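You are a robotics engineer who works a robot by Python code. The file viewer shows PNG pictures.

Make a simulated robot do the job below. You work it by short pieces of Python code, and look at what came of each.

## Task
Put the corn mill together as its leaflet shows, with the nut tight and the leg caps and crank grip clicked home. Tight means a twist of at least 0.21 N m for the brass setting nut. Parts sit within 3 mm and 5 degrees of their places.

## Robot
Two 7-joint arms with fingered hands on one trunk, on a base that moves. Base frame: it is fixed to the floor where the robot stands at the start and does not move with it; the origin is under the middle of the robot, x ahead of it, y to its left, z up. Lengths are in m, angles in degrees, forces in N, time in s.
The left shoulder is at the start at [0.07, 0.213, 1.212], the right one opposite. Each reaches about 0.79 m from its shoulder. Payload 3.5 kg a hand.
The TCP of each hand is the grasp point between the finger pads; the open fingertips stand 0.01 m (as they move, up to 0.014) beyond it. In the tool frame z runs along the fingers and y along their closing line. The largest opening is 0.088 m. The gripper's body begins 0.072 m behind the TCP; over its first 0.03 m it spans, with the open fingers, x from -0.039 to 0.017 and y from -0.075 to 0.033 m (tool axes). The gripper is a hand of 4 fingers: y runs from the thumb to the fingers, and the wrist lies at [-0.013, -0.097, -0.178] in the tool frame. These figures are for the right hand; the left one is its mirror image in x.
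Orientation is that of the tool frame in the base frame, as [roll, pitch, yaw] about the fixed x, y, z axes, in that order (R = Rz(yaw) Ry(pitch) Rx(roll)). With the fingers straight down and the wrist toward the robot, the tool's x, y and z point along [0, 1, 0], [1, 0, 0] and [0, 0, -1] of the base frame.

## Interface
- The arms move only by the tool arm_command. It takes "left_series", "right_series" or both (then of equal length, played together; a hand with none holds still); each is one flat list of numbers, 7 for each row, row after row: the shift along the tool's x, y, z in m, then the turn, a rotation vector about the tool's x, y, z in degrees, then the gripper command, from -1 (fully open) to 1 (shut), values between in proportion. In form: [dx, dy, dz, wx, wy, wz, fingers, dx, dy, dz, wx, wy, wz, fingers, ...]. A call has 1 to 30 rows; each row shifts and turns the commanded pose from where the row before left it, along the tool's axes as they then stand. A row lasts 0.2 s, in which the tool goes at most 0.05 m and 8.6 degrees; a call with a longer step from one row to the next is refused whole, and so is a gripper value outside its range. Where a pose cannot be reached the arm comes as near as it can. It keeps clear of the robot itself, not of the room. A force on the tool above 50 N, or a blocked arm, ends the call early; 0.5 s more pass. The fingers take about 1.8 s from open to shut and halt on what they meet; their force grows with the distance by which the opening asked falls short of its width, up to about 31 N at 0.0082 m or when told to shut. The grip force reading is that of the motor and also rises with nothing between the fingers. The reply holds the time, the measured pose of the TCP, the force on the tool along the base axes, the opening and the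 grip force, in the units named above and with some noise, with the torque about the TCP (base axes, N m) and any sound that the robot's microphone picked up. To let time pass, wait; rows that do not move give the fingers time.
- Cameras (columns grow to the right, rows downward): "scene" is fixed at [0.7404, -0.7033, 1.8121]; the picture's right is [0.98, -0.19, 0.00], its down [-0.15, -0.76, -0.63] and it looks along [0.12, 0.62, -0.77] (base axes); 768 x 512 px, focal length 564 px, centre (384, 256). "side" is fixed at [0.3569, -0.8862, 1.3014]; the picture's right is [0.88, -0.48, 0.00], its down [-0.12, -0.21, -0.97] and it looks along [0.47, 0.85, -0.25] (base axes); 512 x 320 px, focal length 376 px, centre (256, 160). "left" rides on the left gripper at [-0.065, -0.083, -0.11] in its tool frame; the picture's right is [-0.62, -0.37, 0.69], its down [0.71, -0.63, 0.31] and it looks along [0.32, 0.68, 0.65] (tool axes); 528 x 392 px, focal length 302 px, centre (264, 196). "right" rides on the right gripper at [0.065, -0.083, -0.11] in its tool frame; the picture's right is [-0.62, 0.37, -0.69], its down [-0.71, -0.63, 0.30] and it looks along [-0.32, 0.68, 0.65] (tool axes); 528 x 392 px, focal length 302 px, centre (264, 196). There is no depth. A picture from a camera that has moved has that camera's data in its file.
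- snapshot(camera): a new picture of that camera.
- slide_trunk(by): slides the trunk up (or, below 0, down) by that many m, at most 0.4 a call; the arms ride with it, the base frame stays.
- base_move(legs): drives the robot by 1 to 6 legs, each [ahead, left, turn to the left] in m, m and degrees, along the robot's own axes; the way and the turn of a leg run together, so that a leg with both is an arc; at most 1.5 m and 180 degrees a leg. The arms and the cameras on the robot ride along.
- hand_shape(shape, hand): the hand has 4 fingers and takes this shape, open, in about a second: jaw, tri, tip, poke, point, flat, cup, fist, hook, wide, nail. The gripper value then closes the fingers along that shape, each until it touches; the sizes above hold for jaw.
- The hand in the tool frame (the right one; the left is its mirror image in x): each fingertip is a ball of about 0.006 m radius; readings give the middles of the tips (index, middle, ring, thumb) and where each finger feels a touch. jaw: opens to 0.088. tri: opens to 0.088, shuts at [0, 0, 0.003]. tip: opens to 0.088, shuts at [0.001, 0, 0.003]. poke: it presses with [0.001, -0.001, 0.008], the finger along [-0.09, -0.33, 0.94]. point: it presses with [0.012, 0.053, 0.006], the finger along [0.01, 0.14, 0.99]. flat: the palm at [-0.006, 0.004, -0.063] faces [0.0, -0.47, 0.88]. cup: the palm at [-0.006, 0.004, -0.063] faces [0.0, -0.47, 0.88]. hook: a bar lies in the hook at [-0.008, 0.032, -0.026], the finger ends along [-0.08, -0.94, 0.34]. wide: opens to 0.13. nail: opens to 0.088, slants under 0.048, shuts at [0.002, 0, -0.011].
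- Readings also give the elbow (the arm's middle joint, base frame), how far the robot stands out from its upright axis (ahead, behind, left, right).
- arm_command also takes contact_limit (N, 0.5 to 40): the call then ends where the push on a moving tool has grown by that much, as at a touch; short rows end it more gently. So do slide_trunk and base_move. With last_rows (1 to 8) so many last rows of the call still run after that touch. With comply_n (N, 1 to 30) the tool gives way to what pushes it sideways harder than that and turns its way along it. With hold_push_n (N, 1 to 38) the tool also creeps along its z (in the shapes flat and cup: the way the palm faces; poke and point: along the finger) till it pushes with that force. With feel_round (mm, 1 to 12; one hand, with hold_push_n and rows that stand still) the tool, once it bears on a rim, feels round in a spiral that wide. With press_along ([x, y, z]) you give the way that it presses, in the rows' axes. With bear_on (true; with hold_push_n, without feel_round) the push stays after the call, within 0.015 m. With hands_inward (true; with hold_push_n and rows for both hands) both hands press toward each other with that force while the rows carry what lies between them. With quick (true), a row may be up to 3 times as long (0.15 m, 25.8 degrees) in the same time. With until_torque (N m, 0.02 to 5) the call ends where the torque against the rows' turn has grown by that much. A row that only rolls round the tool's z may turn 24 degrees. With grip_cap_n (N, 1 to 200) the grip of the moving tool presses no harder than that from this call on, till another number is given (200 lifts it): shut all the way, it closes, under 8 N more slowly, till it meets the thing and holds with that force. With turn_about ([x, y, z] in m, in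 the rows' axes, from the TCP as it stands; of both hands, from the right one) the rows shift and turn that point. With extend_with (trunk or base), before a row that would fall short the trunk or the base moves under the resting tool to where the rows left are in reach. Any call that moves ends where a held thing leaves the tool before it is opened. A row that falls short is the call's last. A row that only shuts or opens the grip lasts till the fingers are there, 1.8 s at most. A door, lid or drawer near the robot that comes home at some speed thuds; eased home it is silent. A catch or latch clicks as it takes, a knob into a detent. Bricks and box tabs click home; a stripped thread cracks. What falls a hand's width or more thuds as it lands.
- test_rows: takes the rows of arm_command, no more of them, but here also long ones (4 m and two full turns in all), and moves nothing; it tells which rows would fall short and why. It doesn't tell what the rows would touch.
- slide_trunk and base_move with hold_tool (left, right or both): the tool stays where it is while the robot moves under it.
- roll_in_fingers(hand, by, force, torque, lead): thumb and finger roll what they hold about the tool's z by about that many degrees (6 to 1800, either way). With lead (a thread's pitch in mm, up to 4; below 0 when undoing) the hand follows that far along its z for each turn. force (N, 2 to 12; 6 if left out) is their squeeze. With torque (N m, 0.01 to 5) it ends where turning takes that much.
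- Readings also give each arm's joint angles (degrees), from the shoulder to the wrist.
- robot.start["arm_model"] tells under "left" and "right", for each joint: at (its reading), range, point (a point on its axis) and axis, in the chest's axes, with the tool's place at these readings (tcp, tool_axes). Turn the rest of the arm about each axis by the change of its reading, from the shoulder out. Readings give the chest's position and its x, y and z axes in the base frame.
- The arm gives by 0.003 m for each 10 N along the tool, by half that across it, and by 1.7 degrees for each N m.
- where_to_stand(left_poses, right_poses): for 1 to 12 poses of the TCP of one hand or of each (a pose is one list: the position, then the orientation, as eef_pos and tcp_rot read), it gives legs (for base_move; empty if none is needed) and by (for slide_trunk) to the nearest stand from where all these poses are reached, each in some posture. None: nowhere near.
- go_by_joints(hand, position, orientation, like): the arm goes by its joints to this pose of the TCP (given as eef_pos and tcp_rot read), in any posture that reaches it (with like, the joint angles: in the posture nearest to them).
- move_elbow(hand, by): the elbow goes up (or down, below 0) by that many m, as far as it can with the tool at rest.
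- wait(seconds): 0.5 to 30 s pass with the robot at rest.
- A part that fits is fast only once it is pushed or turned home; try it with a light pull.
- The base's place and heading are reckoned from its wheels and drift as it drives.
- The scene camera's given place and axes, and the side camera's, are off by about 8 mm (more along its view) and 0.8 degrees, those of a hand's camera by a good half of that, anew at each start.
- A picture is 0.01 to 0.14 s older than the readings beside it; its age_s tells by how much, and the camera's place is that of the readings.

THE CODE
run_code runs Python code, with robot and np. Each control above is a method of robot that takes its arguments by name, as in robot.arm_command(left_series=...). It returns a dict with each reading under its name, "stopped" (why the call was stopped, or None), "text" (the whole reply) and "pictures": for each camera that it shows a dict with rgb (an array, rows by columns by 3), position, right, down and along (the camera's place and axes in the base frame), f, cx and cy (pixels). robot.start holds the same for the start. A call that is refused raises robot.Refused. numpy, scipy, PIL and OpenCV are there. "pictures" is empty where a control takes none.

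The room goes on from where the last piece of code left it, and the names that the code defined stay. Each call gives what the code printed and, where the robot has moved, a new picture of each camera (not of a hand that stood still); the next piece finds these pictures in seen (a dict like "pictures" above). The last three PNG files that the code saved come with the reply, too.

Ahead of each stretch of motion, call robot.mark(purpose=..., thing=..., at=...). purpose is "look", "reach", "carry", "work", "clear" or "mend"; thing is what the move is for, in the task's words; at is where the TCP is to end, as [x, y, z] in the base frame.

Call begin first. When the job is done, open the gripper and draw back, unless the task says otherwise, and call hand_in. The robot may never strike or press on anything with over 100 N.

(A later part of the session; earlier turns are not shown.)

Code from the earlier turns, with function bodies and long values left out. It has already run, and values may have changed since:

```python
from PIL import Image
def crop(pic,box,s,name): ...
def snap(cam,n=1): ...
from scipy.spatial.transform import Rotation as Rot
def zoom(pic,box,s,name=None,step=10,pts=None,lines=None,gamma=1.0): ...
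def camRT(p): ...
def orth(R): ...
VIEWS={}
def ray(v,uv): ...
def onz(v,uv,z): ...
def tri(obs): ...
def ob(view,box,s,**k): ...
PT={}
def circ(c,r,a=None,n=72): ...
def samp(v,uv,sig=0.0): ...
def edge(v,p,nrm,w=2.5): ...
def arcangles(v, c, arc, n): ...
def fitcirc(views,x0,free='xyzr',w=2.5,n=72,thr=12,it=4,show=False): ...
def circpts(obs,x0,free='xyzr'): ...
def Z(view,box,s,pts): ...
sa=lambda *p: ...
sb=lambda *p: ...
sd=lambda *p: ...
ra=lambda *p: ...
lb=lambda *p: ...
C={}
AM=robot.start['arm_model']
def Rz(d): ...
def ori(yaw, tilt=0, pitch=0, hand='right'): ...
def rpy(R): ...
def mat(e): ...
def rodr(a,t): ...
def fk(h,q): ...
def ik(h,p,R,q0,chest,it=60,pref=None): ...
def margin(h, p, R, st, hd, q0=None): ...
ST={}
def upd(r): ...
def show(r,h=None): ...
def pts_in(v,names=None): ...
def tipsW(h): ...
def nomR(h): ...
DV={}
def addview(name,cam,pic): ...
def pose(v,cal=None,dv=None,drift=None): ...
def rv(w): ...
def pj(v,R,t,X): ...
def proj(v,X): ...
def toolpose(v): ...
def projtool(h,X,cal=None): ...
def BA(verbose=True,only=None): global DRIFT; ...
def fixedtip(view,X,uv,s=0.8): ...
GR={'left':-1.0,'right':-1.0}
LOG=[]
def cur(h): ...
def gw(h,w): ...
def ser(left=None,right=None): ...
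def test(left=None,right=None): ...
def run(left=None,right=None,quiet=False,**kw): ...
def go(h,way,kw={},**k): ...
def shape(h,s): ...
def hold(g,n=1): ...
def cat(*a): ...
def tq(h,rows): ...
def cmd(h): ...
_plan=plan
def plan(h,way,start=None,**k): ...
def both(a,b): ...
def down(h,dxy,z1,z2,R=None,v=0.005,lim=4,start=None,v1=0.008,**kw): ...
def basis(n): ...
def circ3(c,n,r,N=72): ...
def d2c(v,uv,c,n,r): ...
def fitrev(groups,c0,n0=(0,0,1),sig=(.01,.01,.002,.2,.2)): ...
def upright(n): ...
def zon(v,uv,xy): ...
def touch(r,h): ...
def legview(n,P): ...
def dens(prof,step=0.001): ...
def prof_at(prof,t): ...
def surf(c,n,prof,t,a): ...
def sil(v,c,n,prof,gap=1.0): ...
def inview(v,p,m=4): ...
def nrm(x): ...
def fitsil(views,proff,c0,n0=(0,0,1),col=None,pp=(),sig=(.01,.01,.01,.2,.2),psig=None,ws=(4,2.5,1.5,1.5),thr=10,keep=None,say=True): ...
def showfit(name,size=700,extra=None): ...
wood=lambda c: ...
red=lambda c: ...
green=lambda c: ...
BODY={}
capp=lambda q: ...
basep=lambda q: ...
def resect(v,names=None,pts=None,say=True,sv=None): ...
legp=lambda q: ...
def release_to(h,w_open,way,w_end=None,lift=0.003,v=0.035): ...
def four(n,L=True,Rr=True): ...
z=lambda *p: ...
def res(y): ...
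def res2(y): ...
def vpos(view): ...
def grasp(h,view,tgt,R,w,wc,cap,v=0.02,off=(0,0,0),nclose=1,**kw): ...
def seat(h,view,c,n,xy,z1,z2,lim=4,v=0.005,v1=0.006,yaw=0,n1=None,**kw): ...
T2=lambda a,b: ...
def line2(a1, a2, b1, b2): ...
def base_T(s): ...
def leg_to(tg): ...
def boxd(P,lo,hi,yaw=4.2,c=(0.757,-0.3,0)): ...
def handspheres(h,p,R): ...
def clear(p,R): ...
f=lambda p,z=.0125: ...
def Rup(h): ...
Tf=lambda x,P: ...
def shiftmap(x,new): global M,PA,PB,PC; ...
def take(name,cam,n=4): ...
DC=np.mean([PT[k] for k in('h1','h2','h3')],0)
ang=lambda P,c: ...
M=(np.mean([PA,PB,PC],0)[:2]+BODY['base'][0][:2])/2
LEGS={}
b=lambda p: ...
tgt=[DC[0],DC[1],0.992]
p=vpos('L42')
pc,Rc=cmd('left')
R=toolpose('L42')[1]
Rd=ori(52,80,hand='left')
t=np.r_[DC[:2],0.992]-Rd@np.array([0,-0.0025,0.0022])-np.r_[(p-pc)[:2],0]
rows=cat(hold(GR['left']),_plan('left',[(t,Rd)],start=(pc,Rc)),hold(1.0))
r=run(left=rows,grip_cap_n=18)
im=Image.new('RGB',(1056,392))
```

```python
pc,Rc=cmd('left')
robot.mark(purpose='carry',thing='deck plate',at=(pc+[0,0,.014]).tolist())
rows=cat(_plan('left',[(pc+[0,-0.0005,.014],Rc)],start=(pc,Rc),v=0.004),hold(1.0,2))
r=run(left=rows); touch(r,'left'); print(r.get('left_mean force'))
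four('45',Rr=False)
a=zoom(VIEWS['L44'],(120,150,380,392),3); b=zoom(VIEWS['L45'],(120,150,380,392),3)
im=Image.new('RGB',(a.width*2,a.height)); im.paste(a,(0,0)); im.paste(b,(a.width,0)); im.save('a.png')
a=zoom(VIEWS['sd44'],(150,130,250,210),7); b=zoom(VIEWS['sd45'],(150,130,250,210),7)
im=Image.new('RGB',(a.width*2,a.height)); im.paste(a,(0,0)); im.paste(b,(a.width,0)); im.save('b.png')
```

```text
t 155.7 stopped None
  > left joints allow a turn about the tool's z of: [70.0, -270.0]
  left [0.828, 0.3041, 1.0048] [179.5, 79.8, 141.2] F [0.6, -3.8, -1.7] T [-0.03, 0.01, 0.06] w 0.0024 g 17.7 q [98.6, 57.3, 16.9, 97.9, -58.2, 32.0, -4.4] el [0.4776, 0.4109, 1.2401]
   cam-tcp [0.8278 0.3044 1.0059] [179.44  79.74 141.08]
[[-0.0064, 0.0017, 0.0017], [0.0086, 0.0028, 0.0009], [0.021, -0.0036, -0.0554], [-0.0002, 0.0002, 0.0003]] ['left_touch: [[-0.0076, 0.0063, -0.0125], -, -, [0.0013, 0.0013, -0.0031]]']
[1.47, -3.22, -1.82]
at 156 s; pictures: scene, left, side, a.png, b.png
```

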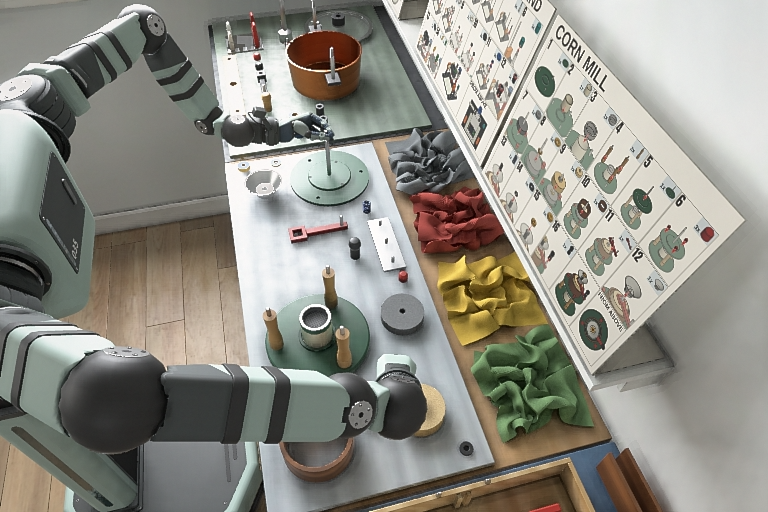

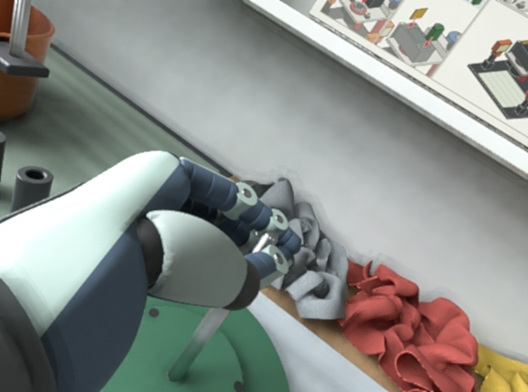

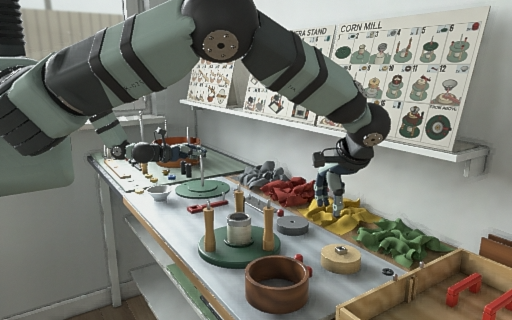

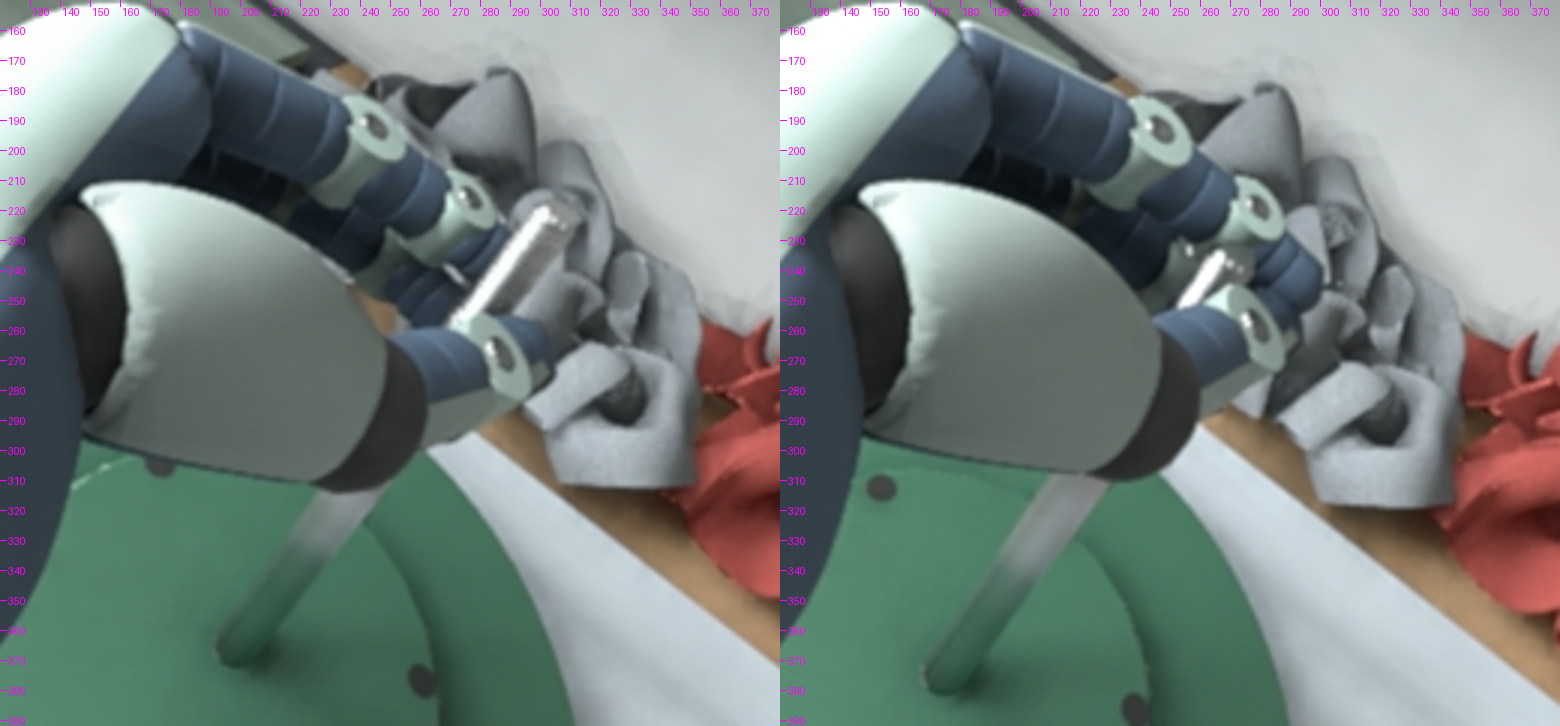

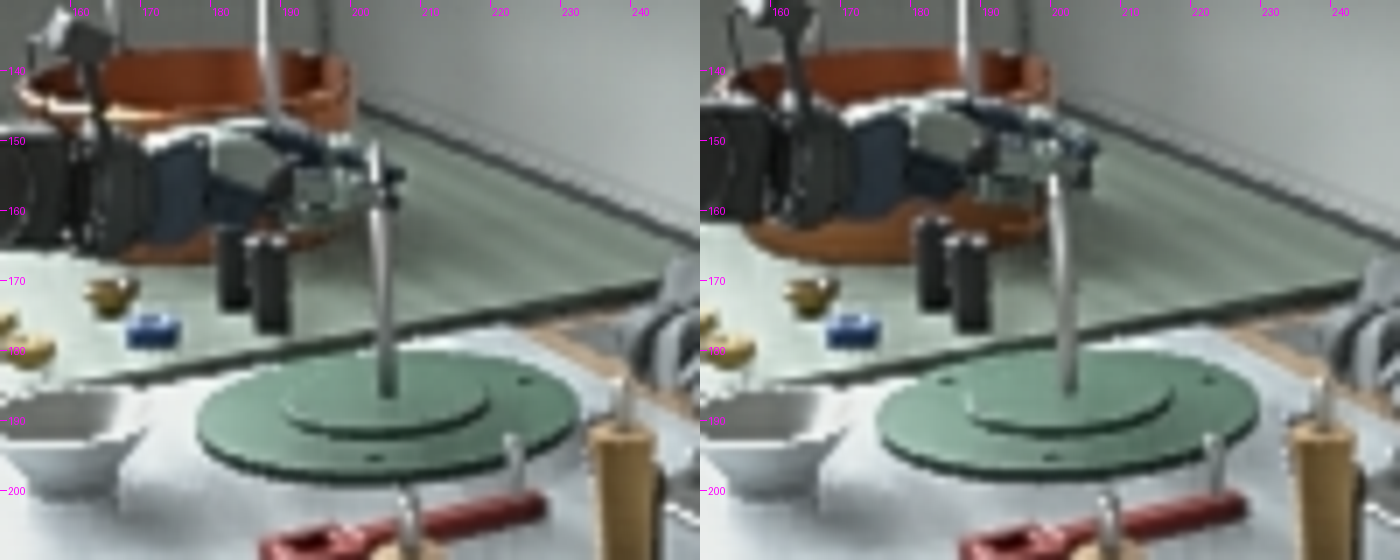

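```python
for l in LOG[-6:]:
    print(l['t'],l.get('left_eef_pos'),l.get('left_tcp_rot'),'F',l.get('left_wrist_force'),l.get('left_mean force'),'T',l.get('left_wrist_torque'),'w',l.get('left_width'),l.get('left_finger_force'),l.get('left_fingertips'),l.get('left_touch'))
print(LOG[-1]['text'])
print(robot.start['text'][:3000])
a=zoom(VIEWS['sc44'],(280,110,390,215),7); b=zoom(VIEWS['sc45'],(280,110,390,215),7)
im=Image.new('RGB',(a.width*2,a.height)); im.paste(a,(0,0)); im.paste(b,(a.width,0)); im.save('a.png')
```

```text
138.8 [0.6595, -0.1355, 0.9819] [-172.7, 75.1, 108.8] F [0.8, 0.7, -0.9] None T [-0.04, 0.02, -0.01] w 0.0135 9.1 [[-0.0076, 0.0121, 0.0037], [0.0063, 0.0123, 0.0039], [0.0205, -0.0044, -0.055], [-0.0004, -0.0161, 0.0028]] [[-0.0085, 0.0084, 0.003], [0.0069, 0.008, 0.0032], None, [-0.0008, -0.013, 0.0017]]
141.3 [0.6606, -0.1348, 0.9569] [-172.8, 74.9, 108.8] F [-1.5, 0.2, 0.3] None T [0.01, -0.02, 0.0] w 0.0137 8.9 [[-0.0076, 0.0121, 0.0037], [0.0063, 0.0123, 0.0039], [0.0205, -0.0044, -0.055], [-0.0009, -0.0151, 0.0026]] [[-0.0086, 0.0079, 0.0034], [0.0066, 0.0081, 0.0029], None, [-0.0014, -0.0133, 0.0021]]
147.2 [0.8257, 0.3081, 1.0378] [-179.7, 65.1, 142.2] F [-0.4, -0.1, -0.3] None T [-0.01, 0.05, -0.03] w 0.0421 0.0 [[-0.0069, 0.0271, 0.0028], [0.0067, 0.0278, 0.0038], [0.0214, -0.0062, -0.0453], [-0.0001, -0.0293, 0.0025]] None
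150.3 [0.8257, 0.311, 0.9924] [-179.7, 65.1, 142.2] F [-0.1, 0.5, 0.5] None T [-0.04, 0.0, 0.03] w 0.0043 10.5 [[-0.0073, 0.0052, 0.0032], [0.0073, 0.005, 0.0032], [0.0212, -0.0056, -0.0474], [0.0005, -0.0118, 0.0026]] [[-0.0074, 0.0006, 0.0038], [0.0065, 0.0012, 0.0045], None, [-0.0002, -0.0082, 0.0046]]
153.9 [0.8262, 0.3057, 0.9935] [178.9, 79.9, 140.7] F [1.9, -2.1, 1.7] None T [0.02, -0.02, -0.01] w 0.0043 15.5 [[-0.0064, 0.0057, 0.0029], [0.0096, 0.0092, 0.0032], [0.0211, -0.0062, -0.0479], [0.0002, -0.0081, 0.0016]] [[-0.0053, 0.0043, 0.0007], [0.0088, 0.0053, 0.0019], None, [0.0007, -0.0043, 0.0021]]
155.7 [0.828, 0.3041, 1.0048] [179.5, 79.8, 141.2] F [0.6, -3.8, -1.7] [1.47, -3.22, -1.82] T [-0.03, 0.01, 0.06] w 0.0024 17.7 [[-0.0064, 0.0017, 0.0017], [0.0086, 0.0028, 0.0009], [0.021, -0.0036, -0.0554], [-0.0002, 0.0002, 0.0003]] [[-0.0076, 0.0063, -0.0125], None, None, [0.0013, 0.0013, -0.0031]]
t: 155.7
left_eef_pos: [0.828, 0.3041, 1.0048]
left_tcp_rot: [179.5, 79.8, 141.2]
left_wrist_force: [0.6, -3.8, -1.7]
left_mean force: [1.47, -3.22, -1.82]
left_wrist_torque: [-0.03, 0.01, 0.06]
left_width: 0.0024
left_finger_force: 17.7
left_shape: tri
left_fingertips: [[-0.0064, 0.0017, 0.0017], [0.0086, 0.0028, 0.0009], [0.021, -0.0036, -0.0554], [-0.0002, 0.0002, 0.0003]]
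left_touch: [[-0.0076, 0.0063, -0.0125], -, -, [0.0013, 0.0013, -0.0031]]
left_joint angles: [98.6, 57.3, 16.9, 97.9, -58.2, 32.0, -4.4]
left_elbow: [0.4776, 0.4109, 1.2401]
right_eef_pos: [0.8255, -0.3484, 1.0314]
right_tcp_rot: [179.8, 0.1, 164.8]
right_wrist_force: [0.3, 0.3, -0.1]
right_mean force: [-0.03, 0.07, -0.03]
right_wrist_torque: [-0.02, -0.02, 0.03]
right_width: 0.0447
right_finger_force: 0.0
right_shape: tri
right_fingertips: [[0.0076, 0.0286, 0.0031], [-0.0067, 0.0284, 0.0035], [-0.021, -0.006, -0.0459], [-0.0002, -0.0286, 0.0031]]
right_joint angles: [126.5, 42.9, 17.5, 76.5, 3.1, -52.1, -99.0]
right_elbow: [0.5458, -0.4506, 1.3523]
left joints allow a turn about the tool's z of: [70.0, -270.0]
trunk travel left (down, up): [-0.805, 0.035]
robot x, y, heading: [0.2633, -0.0607, 3.1]
stands out: [0.597, 0.265, 0.529, 0.48]
chest position: [0.2672, -0.0603, 1.2422]
chest axes: [[0.9987, 0.0515, -0.0038], [-0.0515, 0.9987, 0.0005], [0.0038, -0.0003, 1.0]]
t: 0.0
left_eef_pos: [0.4687, 0.2348, 1.1838]
left_tcp_rot: [-179.8, 0.0, 90.0]
left_wrist_force: [0.4, -0.5, -0.4]
left_wrist_torque: [-0.04, -0.01, 0.02]
left_width: 0.0874
left_finger_force: 0.1
left_shape: jaw
left_fingertips: [[-0.0043, 0.0485, 0.0015], [0.0089, 0.0501, 0.0032], [0.0236, 0.0507, 0.0002], [-0.0009, -0.0502, 0.0008]]
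left_joint angles: [162.0, 43.9, 43.5, 119.4, 60.4, -11.6, -21.6]
left_elbow: [0.1618, 0.404, 1.4196]
right_eef_pos: [0.5202, -0.1571, 1.1655]
right_tcp_rot: [-179.9, 0.0, 89.9]
right_wrist_force: [0.7, -0.9, -0.4]
right_wrist_torque: [0.03, -0.01, 0.0]
right_width: 0.0878
right_finger_force: 0.0
right_shape: jaw
right_fingertips: [[0.0055, 0.0485, 0.0026], [-0.0091, 0.0508, 0.0027], [-0.0234, 0.0491, -0.0001], [0.0003, -0.0496, 0.0005]]
right_joint angles: [153.2, 25.2, 42.5, 109.6, 49.3, -11.2, -11.5]
right_elbow: [0.2119, -0.3197, 1.4502]
trunk travel left (down, up): [-0.775, 0.065]
robot x, y, heading: [0.0012, 0.0013, -0.1]
stands out: [0.584, 0.265, 0.479, 0.392]
chest position: [0.0034, 0.0009, 1.2116]
chest axes: [[1.0, 0.0, -0.0026], [0.0, 1.0, -0.0004], [0.0026, 0.0004, 1.0]]
at 156 s; pictures: a.png
```

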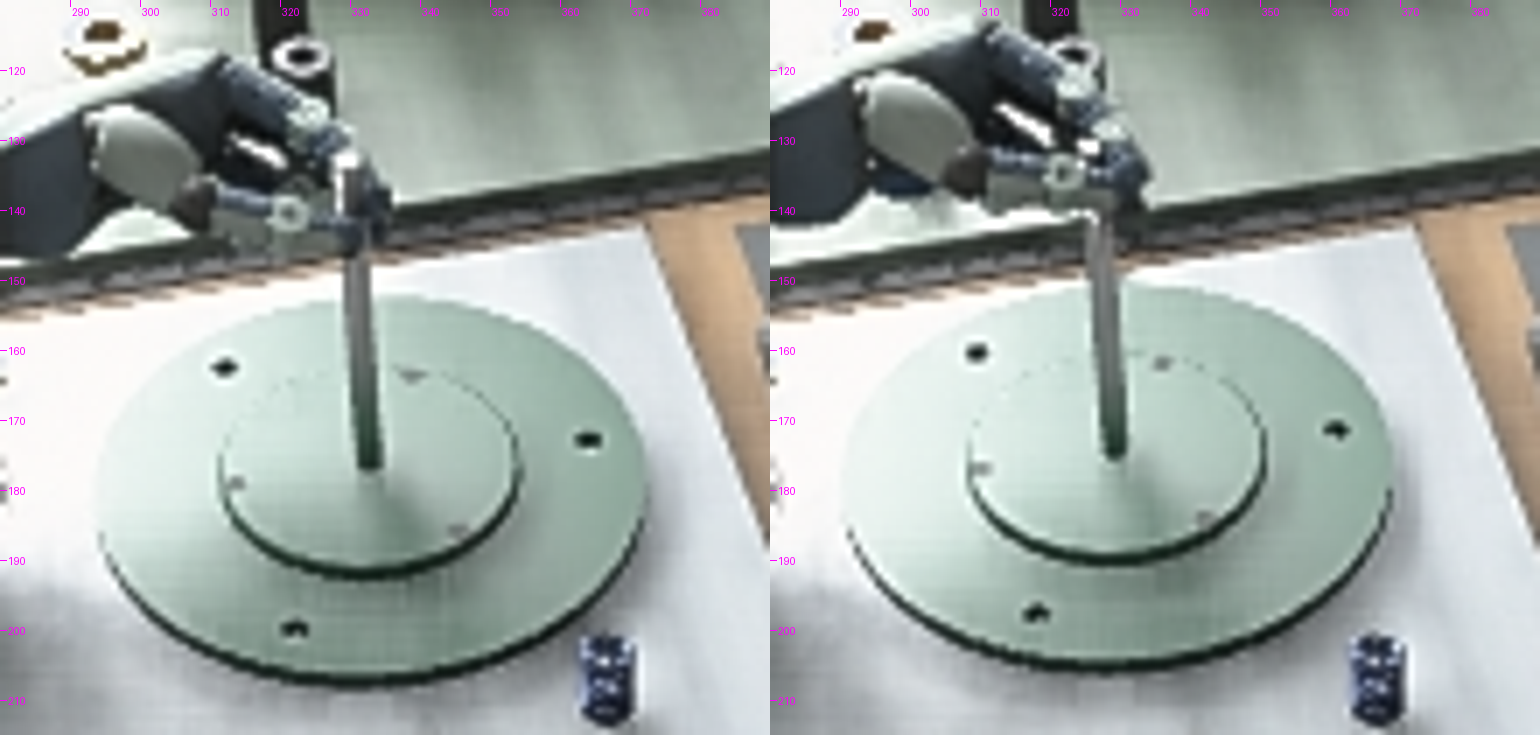

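```python
def sense(h,n=12):
    T=[];P=[];F=[];E=[];Q=[];G=[];W=[]
    for i in range(n):
        r=upd(robot.snapshot(camera='side'))
        t=r.get(h+'_touch') or [None]*4
        T.append([[np.nan]*3 if x is None else x for x in t]); P.append(r[h+'_fingertips']); F.append(r[h+'_wrist_force']); E.append(r[h+'_eef_pos']); Q.append(r[h+'_wrist_torque']); G.append(r[h+'_finger_force']); W.append(r[h+'_width'])
    T=np.array(T,float);P=np.array(P);F=np.array(F);E=np.array(E)
    import warnings
    with warnings.catch_warnings():
        warnings.simplefilter('ignore')
        o=dict(touch=np.nanmean(T,0),tips=P.mean(0),F=F.mean(0),pos=E.mean(0),T=np.mean(Q,0),g=np.mean(G),w=np.mean(W),t=r['t'],sd=(np.nanstd(T,0).max(),P.std(0).mean(),F.std(0).mean(),E.std(0).mean()))
    print('t',o['t'],'pos',o['pos'],'F',np.round(o['F'],2),'T',np.round(o['T'],3),'g',round(o['g'],1),'w',round(o['w'],4))
    print(' tips',np.round(o['tips']*1e3,1).tolist()); print(' touch',np.round(o['touch']*1e3,1).tolist(),'sd',o['sd'])
    return o
o=sense('left')
def blob(view,uv,r=4,dark=True):
    a=VIEWS[view]['rgb'].astype(float).mean(2); uv=np.array(uv,float)
    for _ in range(4):
        x0,y0=int(uv[0]),int(uv[1]); ys,xs=np.mgrid[y0-r-1:y0+r+2,x0-r-1:x0+r+2]; ys=np.clip(ys,0,a.shape[0]-1); xs=np.clip(xs,0,a.shape[1]-1); p=a[ys,xs]; d=np.hypot(xs+.5-uv[0],ys+.5-uv[1])
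        ring=(d>r)&(d<r+1.5); A=np.c_[xs[ring]-uv[0],ys[ring]-uv[1],np.ones(ring.sum())]; k=np.linalg.lstsq(A,p[ring],rcond=None)[0]
        bg=k[0]*(xs-uv[0])+k[1]*(ys-uv[1])+k[2]; w=(bg-p if dark else p-bg); w=np.clip(w-0.15*w[d<=r].max(),0,None)*(d<=r)
        uv=np.array([(w*(xs+.5)).sum(),(w*(ys+.5)).sum()])/w.sum()
    return uv
for v,off in(('sc44',(0,0)),('sc45',(-3.4,-1.8))):
    for k in('h1','h2','h3','s1','s2','s3'):
        uv=blob(v,proj(v,PT[k])+off,r=3); print(v,k,np.round(uv,2),onz(v,uv,PT[k][2])-PT[k])
```

```text
Traceback (most recent call last):
  File "code78", line 16, in <module>
    o=sense('left')
  File "code78", line 7, in sense
    T.append([[np.nan]*3 if x is None else x for x in t]); P.append(r[h+'_fingertips']); F.append(r[h+'_wrist_force']); E.append(r[h+'_eef_pos']); Q.append(r[h+'_wrist_torque']); G.append(r[h+'_finger_force']); W.append(r[h+'_width'])
                                                                    ~^^^^^^^^^^^^^^^^^
KeyError: 'left_fingertips'
at 156 s; pictures: none, as the robot has not moved
```

```python
r=robot.snapshot(camera='side'); print([k for k in r], r['text'][:500])
def blob(view,uv,r=4,dark=True):
    a=VIEWS[view]['rgb'].astype(float).mean(2); uv=np.array(uv,float)
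    for _ in range(4):
        x0,y0=int(uv[0]),int(uv[1]); ys,xs=np.mgrid[y0-r-1:y0+r+2,x0-r-1:x0+r+2]; ys=np.clip(ys,0,a.shape[0]-1); xs=np.clip(xs,0,a.shape[1]-1); p=a[ys,xs]; d=np.hypot(xs+.5-uv[0],ys+.5-uv[1])
        ring=(d>r)&(d<r+1.5); A=np.c_[xs[ring]-uv[0],ys[ring]-uv[1],np.ones(ring.sum())]; k=np.linalg.lstsq(A,p[ring],rcond=None)[0]
        bg=k[0]*(xs-uv[0])+k[1]*(ys-uv[1])+k[2]; w=(bg-p if dark else p-bg); w=np.clip(w-0.15*w[d<=r].max(),0,None)*(d<=r)
        uv=np.array([(w*(xs+.5)).sum(),(w*(ys+.5)).sum()])/w.sum()
    return uv
for v,off in(('sc44',(0,0)),('sc45',(-3.4,-1.8))):
    for k in('h1','h2','h3','s1','s2','s3'):
        uv=blob(v,proj(v,PT[k])+off,r=3); print(v,k,np.round(uv,2),onz(v,uv,PT[k][2])-PT[k])
```

```text
['stopped', 'text', 'taken', 'pictures'] taken
sc44 h1 [312.12 162.57] [ 0.0002 -0.0006 -0.    ]
sc44 h2 [364.11 172.92] [-0.0005 -0.0013  0.    ]
sc44 h3 [322.17 199.82] [-0.0003 -0.0004  0.    ]
sc44 s1 [347.83 187.22] [ 0.0041 -0.0066  0.    ]
sc44 s2 [338.73 163.6 ] [-0.0001 -0.0006  0.    ]
sc44 s3 [312.7  179.46] [-0.0024 -0.0013  0.    ]
sc45 h1 [309.58 160.44] [-0.0051  0.0085  0.    ]
sc45 h2 [361.   171.37] [-0.007   0.0057  0.    ]
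sc45 h3 [318.03 197.66] [-0.009   0.0085  0.    ]
sc45 s1 [343.4  185.82] [-0.0055  0.0001  0.    ]
sc45 s2 [336.07 161.96] [-0.0057  0.0066  0.    ]
sc45 s3 [309.27 177.2 ] [-0.0095  0.0082  0.    ]
at 156 s; pictures: none, as the robot has not moved
```

```python
DM={}
for i,k in enumerate(('h2','h1','h3')): a=np.radians(120*i); DM[k]=np.array([.0783*np.cos(a),.0783*np.sin(a),0])
for i,k in enumerate(('s2','s3','s1')): a=np.radians(60+120*i); DM[k]=np.array([.0469*np.cos(a),.0469*np.sin(a),.007])
DM['sp']=np.array([0,0,.1356]); DM['foot']=np.array([0,0,.007])
def dR(x): return Rot.from_rotvec([-x[4],x[3],0]).as_matrix()@Rz(np.degrees(x[5]))
def dpt(x,k): return x[:3]+dR(x)@(DM[k] if isinstance(k,str) else k)
x44=np.r_[DC,0,0,np.radians(3.4)]; x45=np.r_[DC+[-.0068,.0083,0],0,0,np.radians(2)]
def dshow(v,x,box,s,name=None):
    L=[proj(v,[dpt(x,np.array([r*np.cos(a),r*np.sin(a),z])) for a in np.linspace(0,6.283,90)]) for r,z in((.0975,0),(.052,.007))]
    L.append(proj(v,[dpt(x,np.array([0,0,z])) for z in np.linspace(.007,.1356,25)]))
    return zoom(VIEWS[v],box,s,name,pts=[proj(v,dpt(x,k)) for k in DM],lines=L)
def side2(ims,name):
    im=Image.new('RGB',(sum(i.width for i in ims),max(i.height for i in ims))); o=0
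    for i in ims: im.paste(i,(o,0)); o+=i.width
    im.save(name)
side2([dshow('L44',x44,(110,180,340,392),3.4),dshow('L45',x45,(110,180,340,392),3.4)],'a.png')
side2([dshow('sd44',x44,(165,140,245,205),9),dshow('sd45',x45,(165,140,245,205),9)],'b.png')
side2([dshow('sc44',x44,(285,120,380,215),8),dshow('sc45',x45,(285,120,380,215),8)],'c.png')
for v,x in(('L44',x44),('L45',x45)):
    p,R=toolpose(v); a=R.T@(dpt(x,'foot')-p); d=R.T@dR(x)[:,2]; print(v,'rod in tool at x=0',a-d*a[0]/d[0],'dir',d)
```

```text
L44 rod in tool at x=0 [ 0.      0.0017 -0.0004] dir [-0.9849  0.004  -0.1731]
L45 rod in tool at x=0 [ 0.      0.0041 -0.0122] dir [-0.984   0.0017 -0.1781]
at 156 s; pictures: a.png, b.png, c.png
```

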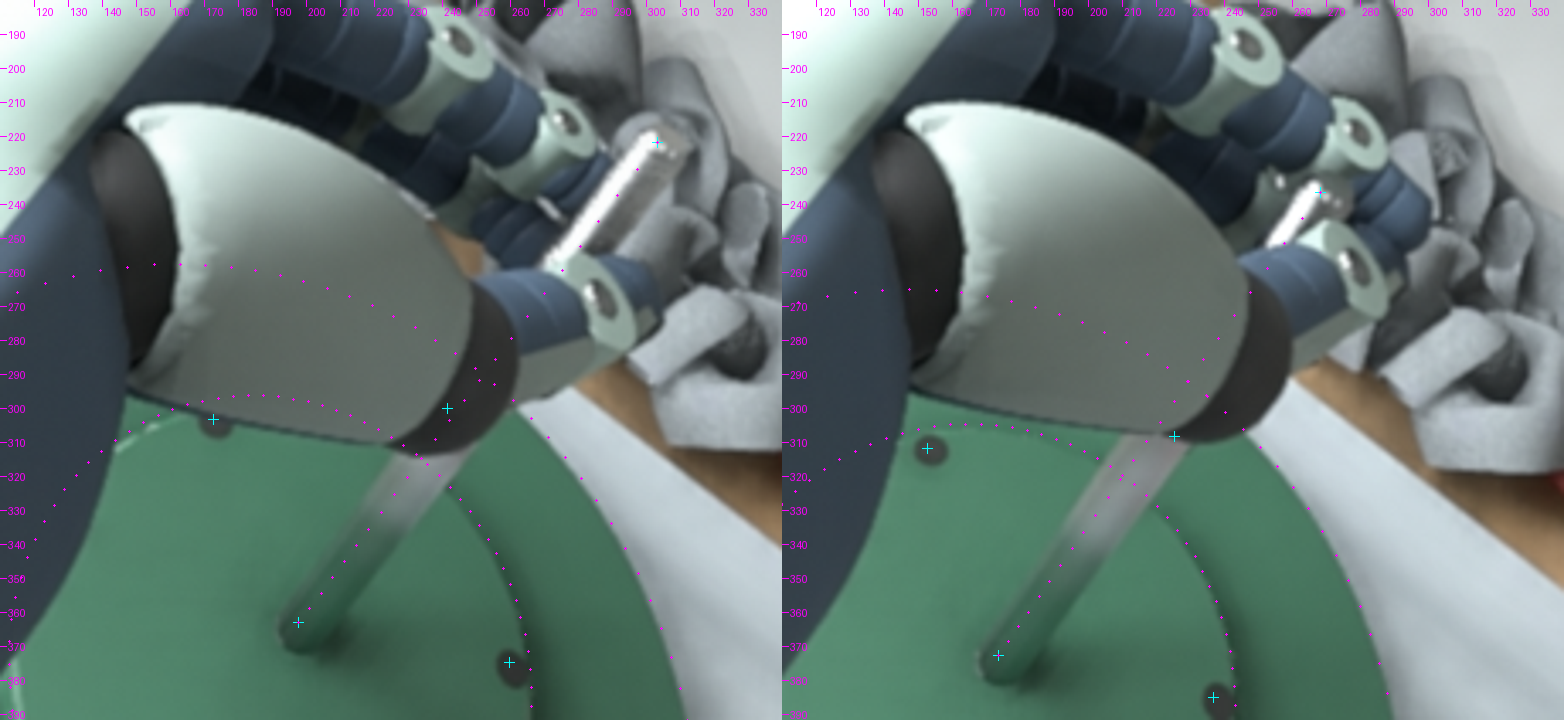

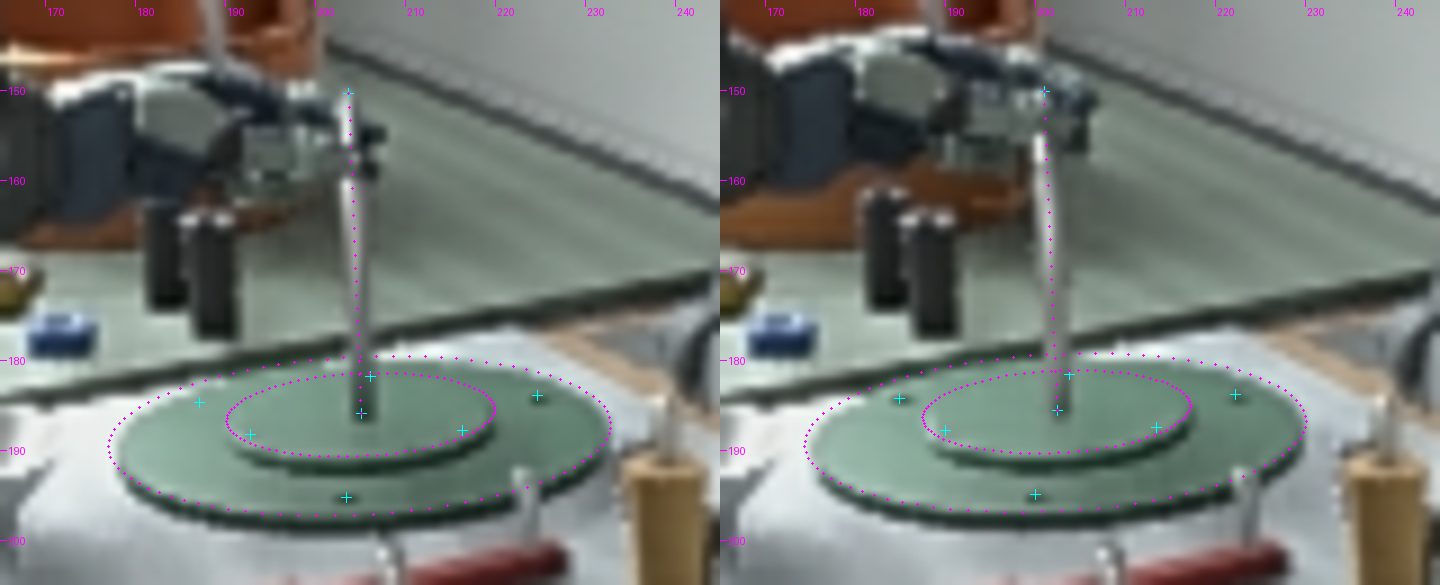

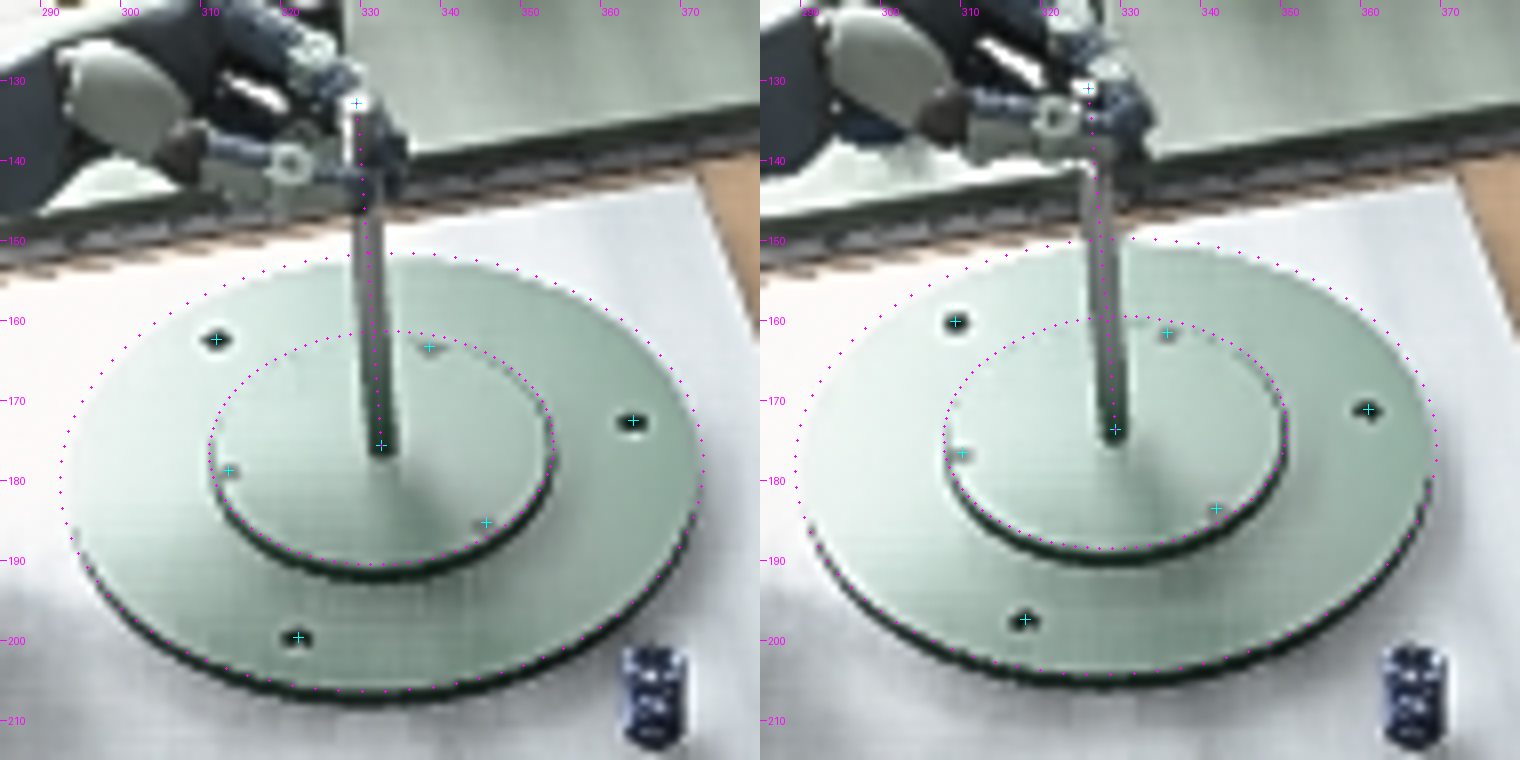

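```python
st=np.array([0.2633,-0.0607,1.2422-1.2116]); 
print(ST['left_joint angles'])
q0=np.array(ST['left_joint angles'])
for tilt in (80,90):
  for yaw in (42,52,62):
    o=[]
    for p,y in (((0.821,0.315,0.985),yaw),((0.821,0.315,1.13),yaw),((M[0],M[1],1.13),yaw-59.4),((M[0],M[1],1.10),yaw-59.4)):
        m,q=margin('left',p,ori(y,tilt,hand='left'),st,3.1,q0); o.append((round(float(m),1),np.round(q).astype(int).tolist()))
    print(tilt,yaw,o)
print(AM['left']['range'])
```

```text
[98.6, 57.3, 16.9, 97.9, -58.2, 32.0, -4.4]
80 42 [(-1.0, [167, 15, 10, 25, 1, -44, 74]), (-1.0, [167, 12, 7, 27, 1, -38, 78]), (-1.0, [161, -5, 69, 5, 0, -53, 76]), (-1.0, [161, -5, 69, 5, 0, -53, 75])]
80 52 [(-1.0, [157, 11, -1, 5, 0, -54, 78]), (-1.0, [157, 10, -2, 5, 0, -53, 81]), (-1.0, [162, -6, 62, 5, 0, -52, 81]), (-1.0, [162, -6, 63, 5, 0, -52, 80])]
80 62 [(-1.0, [158, 9, -13, 5, 0, -53, 83]), (-1.0, [158, 8, -15, 5, 0, -52, 84]), (-1.0, [167, 1, 54, 26, 0, -36, 85]), (-1.0, [167, 1, 56, 25, 0, -40, 84])]
90 42 [(-1.0, [167, 15, 14, 25, 1, -38, 79]), (-1.0, [167, 12, 9, 28, 1, -28, 84]), (-1.0, [161, -5, 71, 5, 0, -47, 82]), (-1.0, [160, -6, 71, 5, 0, -48, 81])]
90 52 [(-1.0, [157, 11, 1, 5, 0, -48, 84]), (-1.0, [157, 10, -2, 5, 0, -47, 86]), (-1.0, [163, -7, 64, 5, 0, -46, 86]), (-1.0, [162, -7, 63, 5, 0, -45, 84])]
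90 62 [(-1.0, [158, 9, -12, 5, 0, -47, 88]), (-1.0, [158, 8, -14, 5, 0, -46, 89]), (-1.0, [167, 0, 56, 25, 0, -35, 89]), (-1.0, [167, 0, 57, 25, 0, -36, 89])]
[[-66.0, 170.0], [-23.0, 147.0], [-147.0, 147.0], [2.0, 144.0], [-84.0, 84.0], [-115.0, 115.0], [-172.0, 172.0]]
at 156 s; pictures: none, as the robot has not moved
```

```python
st=np.array(ST['chest position']); 
for tilt in (80,90):
  for yaw in (42,52,62):
    o=[]
    for p,y in (((0.821,0.315,0.985),yaw),((0.821,0.315,1.13),yaw),((M[0],M[1],1.13),yaw-59.4),((M[0],M[1],1.10),yaw-59.4)):
        m,q=margin('left',p,ori(y,tilt,hand='left'),st,3.0,q0); o.append((round(float(m),1),np.round(q).astype(int).tolist()))
    print(tilt,yaw,o)
```

```text
80 42 [(51.1, [46, 72, 92, 90, -33, 2, -19]), (36.5, [131, 81, 22, 107, -20, 9, -7]), (38.5, [110, 22, 36, 106, -40, 4, 2]), (41.0, [106, 20, 35, 103, -42, 4, -1])]
80 52 [(46.7, [43, 71, 94, 96, -37, 16, -23]), (32.0, [138, 49, -14, 112, -51, 34, 11]), (31.6, [117, 13, 25, 112, -50, 23, 5]), (33.6, [109, 17, 30, 110, -47, 21, -1])]
80 62 [(42.1, [33, 67, 105, 101, -42, 29, -31]), (27.2, [135, 34, -19, 117, -54, 53, 21]), (25.6, [120, 7, 22, 118, -54, 40, 6]), (27.9, [111, 12, 27, 116, -53, 38, -2])]
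90 42 [(41.4, [37, 66, 98, 83, -43, -4, -14]), (40.5, [123, 73, 16, 103, -44, 10, 0]), (41.1, [99, 25, 44, 103, -42, 0, 0]), (43.7, [91, 27, 50, 100, -39, -3, -5])]
90 52 [(39.5, [29, 65, 107, 90, -44, 8, -22]), (34.3, [124, 69, 12, 110, -49, 27, -3]), (33.9, [103, 23, 38, 110, -49, 17, -3]), (36.6, [94, 25, 44, 107, -46, 14, -9])]
90 62 [(33.4, [26, 61, 110, 94, -51, 20, -30]), (29.5, [113, 70, 24, 115, -52, 41, -12]), (27.9, [101, 22, 40, 116, -52, 32, -11]), (30.8, [91, 25, 46, 113, -50, 28, -17])]
at 156 s; pictures: none, as the robot has not moved
```

```python
Rd=ori(52,90,hand='left'); rod=np.r_[x45[:2],0.985]; tg=rod-Rd@np.array([0,-0.001,0.0028])
robot.mark(purpose='mend',thing='deck plate',at=tg.tolist())
pc,Rc=cmd('left'); g=gw('left',0.022)
rows=cat(hold(g,1),_plan('left',[(tg,Rd)],start=(pc,Rc),v=0.012,wv=4)); rows[:,6]=g
r=run(left=rows); touch(r,'left')
four('46',Rr=False)
side2([dshow('L46',x45,(110,170,350,392),3.4),dshow('sc46',x45,(285,120,380,215),8)],'a.png')
p,R=toolpose('L46'); a=R.T@(dpt(x45,'foot')-p); d=R.T@dR(x45)[:,2]; print('rod in tool at x=0',a-d*a[0]/d[0],'dir',d)
```

```text
t 159.2 stopped None
  > left joints allow a turn about the tool's z of: [50.0, -170.0]
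  left [0.8186, 0.3171, 0.984] [-0.3, 89.9, -38.4] F [0.2, 0.1, -0.5] T [-0.01, 0.01, -0.03] w 0.0219 g 0.0 q [81.0, 53.1, 22.9, 84.5, -74.7, 31.0, -0.2] el [0.4867, 0.3931, 1.1858]
   cam-tcp [0.8208 0.318  0.9841] [63.66 89.9  25.5 ]
[[-0.0075, 0.0173, 0.0033], [0.0072, 0.0177, 0.003], [0.0212, -0.0052, -0.0465], [-0.0001, -0.0177, 0.0026]] []
rod in tool at x=0 [ 0.     -0.0023  0.002 ] dir [-1.      0.0016  0.0008]
at 159 s; pictures: scene, left, side, a.png
```

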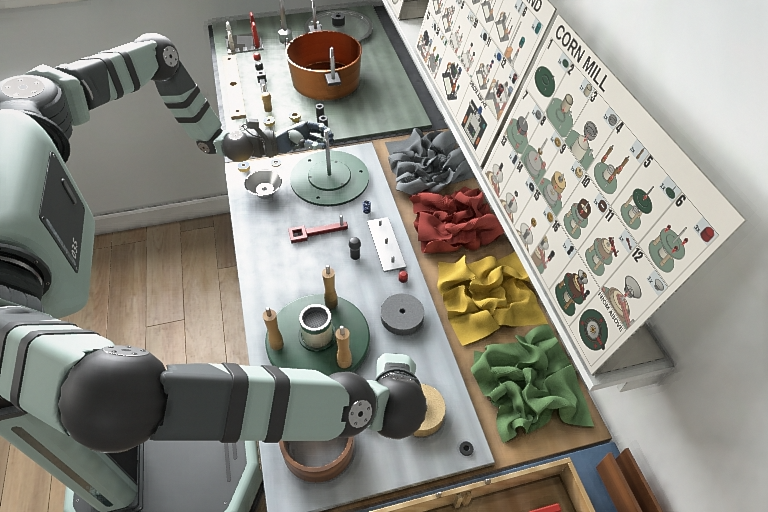

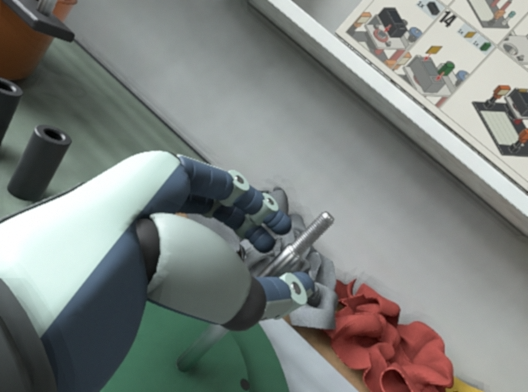

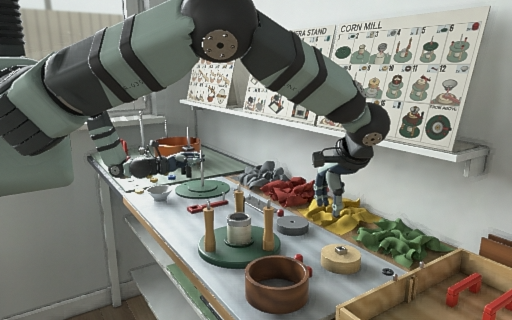

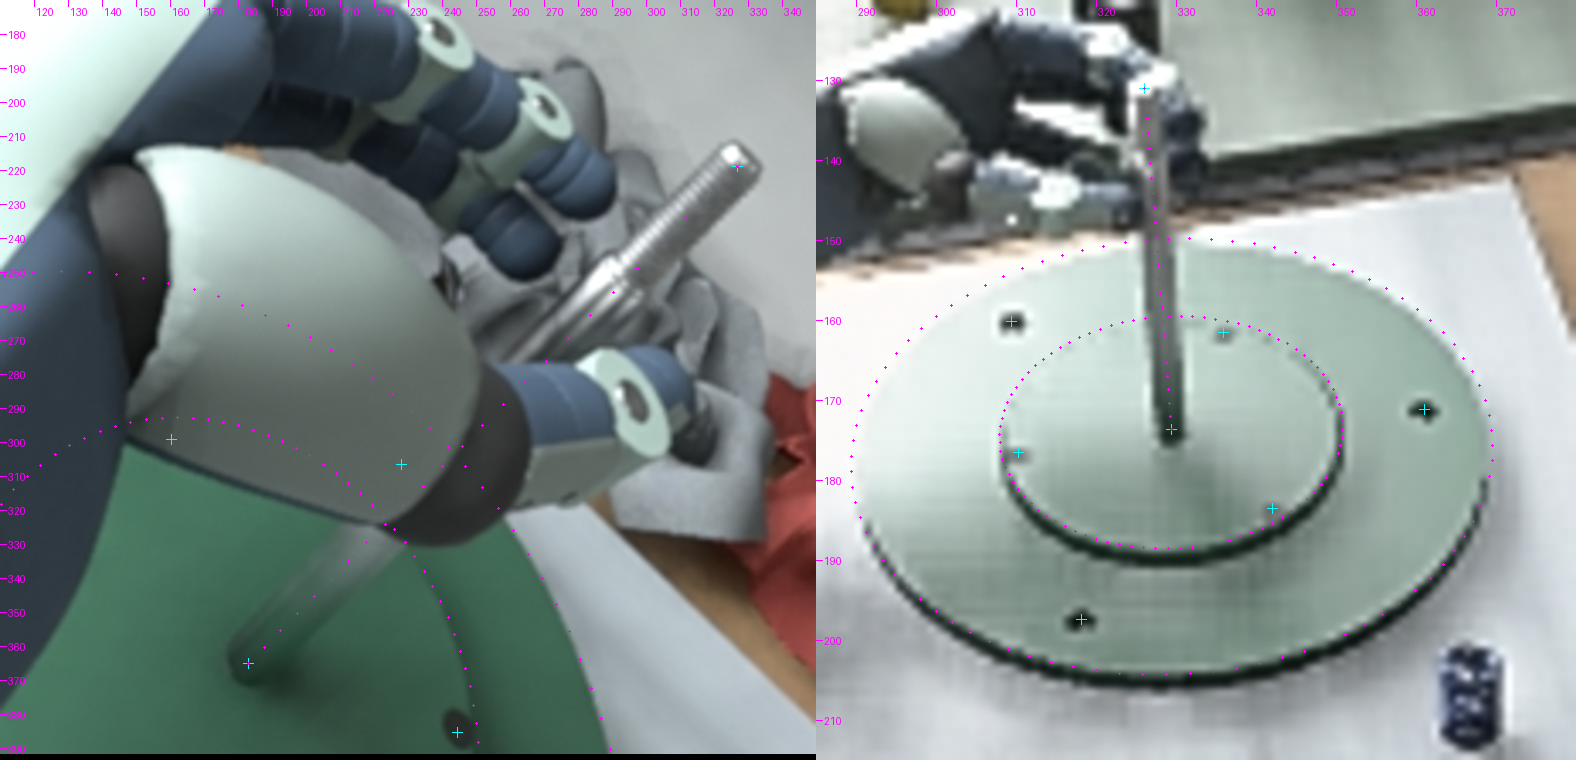

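```python
def tpts(v,X):
    p,R=toolpose(v); return proj(v,p+DV.get(v,np.zeros(6))[:3]+np.array(X)@R.T)
def ballring(v,c,r=0.006):
    p,R=toolpose(v); cam=R.T@(pose(v)[1]-p); n=(cam-c)/np.linalg.norm(cam-c); return tpts(v,circ3(c,n,r,36))
v='L46'; L=[ballring(v,c) for c in VIEWS[v]['tips'][[0,1,3]]]
L+=[proj(v,circ([*x45[:2],z],r,n=30)) for z,r in((1.0146,.004),(0.9926,.005),(0.9926,.004),(0.886,.005))]
zoom(VIEWS[v],(235,190,350,315),9,'a.png',lines=L)
```

```text
at 159 s; pictures: a.png
```

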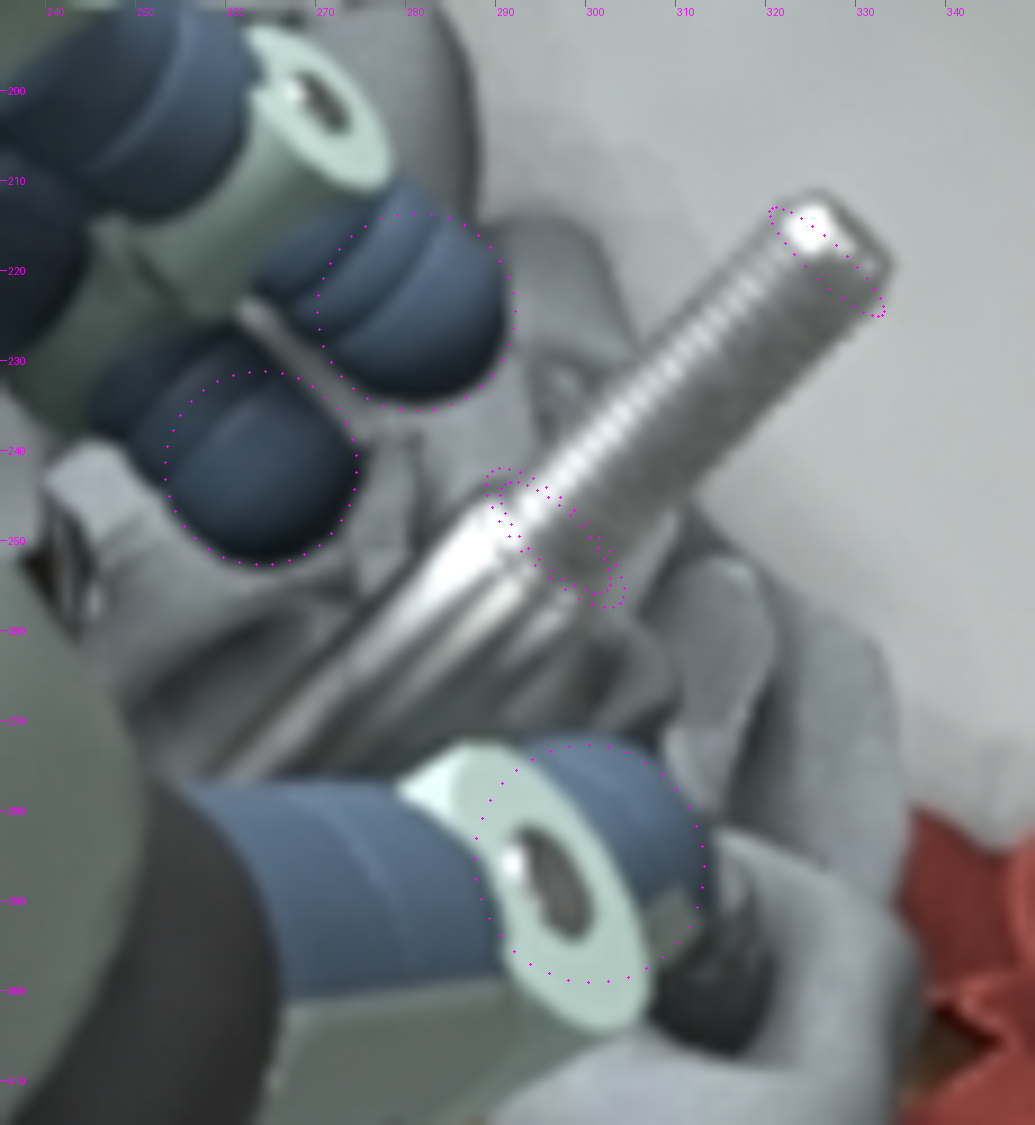

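```python
pc,Rc=cmd('left'); tg=pc+[0,0,-0.009]-Rc[:,1]*0.0003
robot.mark(purpose='reach',thing='deck plate',at=tg.tolist())
rows=cat(_plan('left',[(tg,Rc)],start=(pc,Rc),v=0.005),hold(1.0,3))
r=run(left=rows,grip_cap_n=10); touch(r,'left'); print(r.get('left_mean force'))
four('47',Rr=False)
v='L47'; L=[ballring(v,c) for c in VIEWS[v]['tips'][[0,1,3]]]
L+=[proj(v,circ([*x45[:2],z],r,n=30)) for z,r in((1.0146,.004),(0.9915,.005),(0.9915,.004),(0.886,.005))]
zoom(VIEWS[v],(235,180,360,305),8,'a.png',lines=L)
p,R=toolpose(v); a=R.T@(dpt(x45,'foot')-p); d=R.T@dR(x45)[:,2]; print('rod in tool at x=0',a-d*a[0]/d[0],'dir',d)
```

```text
t 162.3 stopped None
  > left joints allow a turn about the tool's z of: [50.0, -170.0]
  left [0.8181, 0.3162, 0.9771] [-31.0, 90.0, -69.0] F [0.0, -0.6, 0.7] T [-0.01, 0.04, 0.0] w 0.0062 g 10.0 q [77.5, 53.9, 27.5, 83.0, -73.5, 29.4, -1.0] el [0.4858, 0.3979, 1.1743]
   cam-tcp [0.819  0.3176 0.9744] [118.12  89.83  79.94]
[[-0.0083, 0.0081, 0.0033], [0.0066, 0.0076, 0.0033], [0.0207, -0.0057, -0.0522], [0.0005, -0.0101, 0.002]] ['left_touch: [[-0.0073, 0.0044, 0.0035], [0.0067, 0.0041, 0.0027], -, [-0.0007, -0.0061, 0.0024]]']
[-0.38, -0.53, 0.08]
rod in tool at x=0 [ 0.     -0.0009  0.0031] dir [-1.      0.0026 -0.0014]
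at 162 s; pictures: scene, left, side, a.png
```

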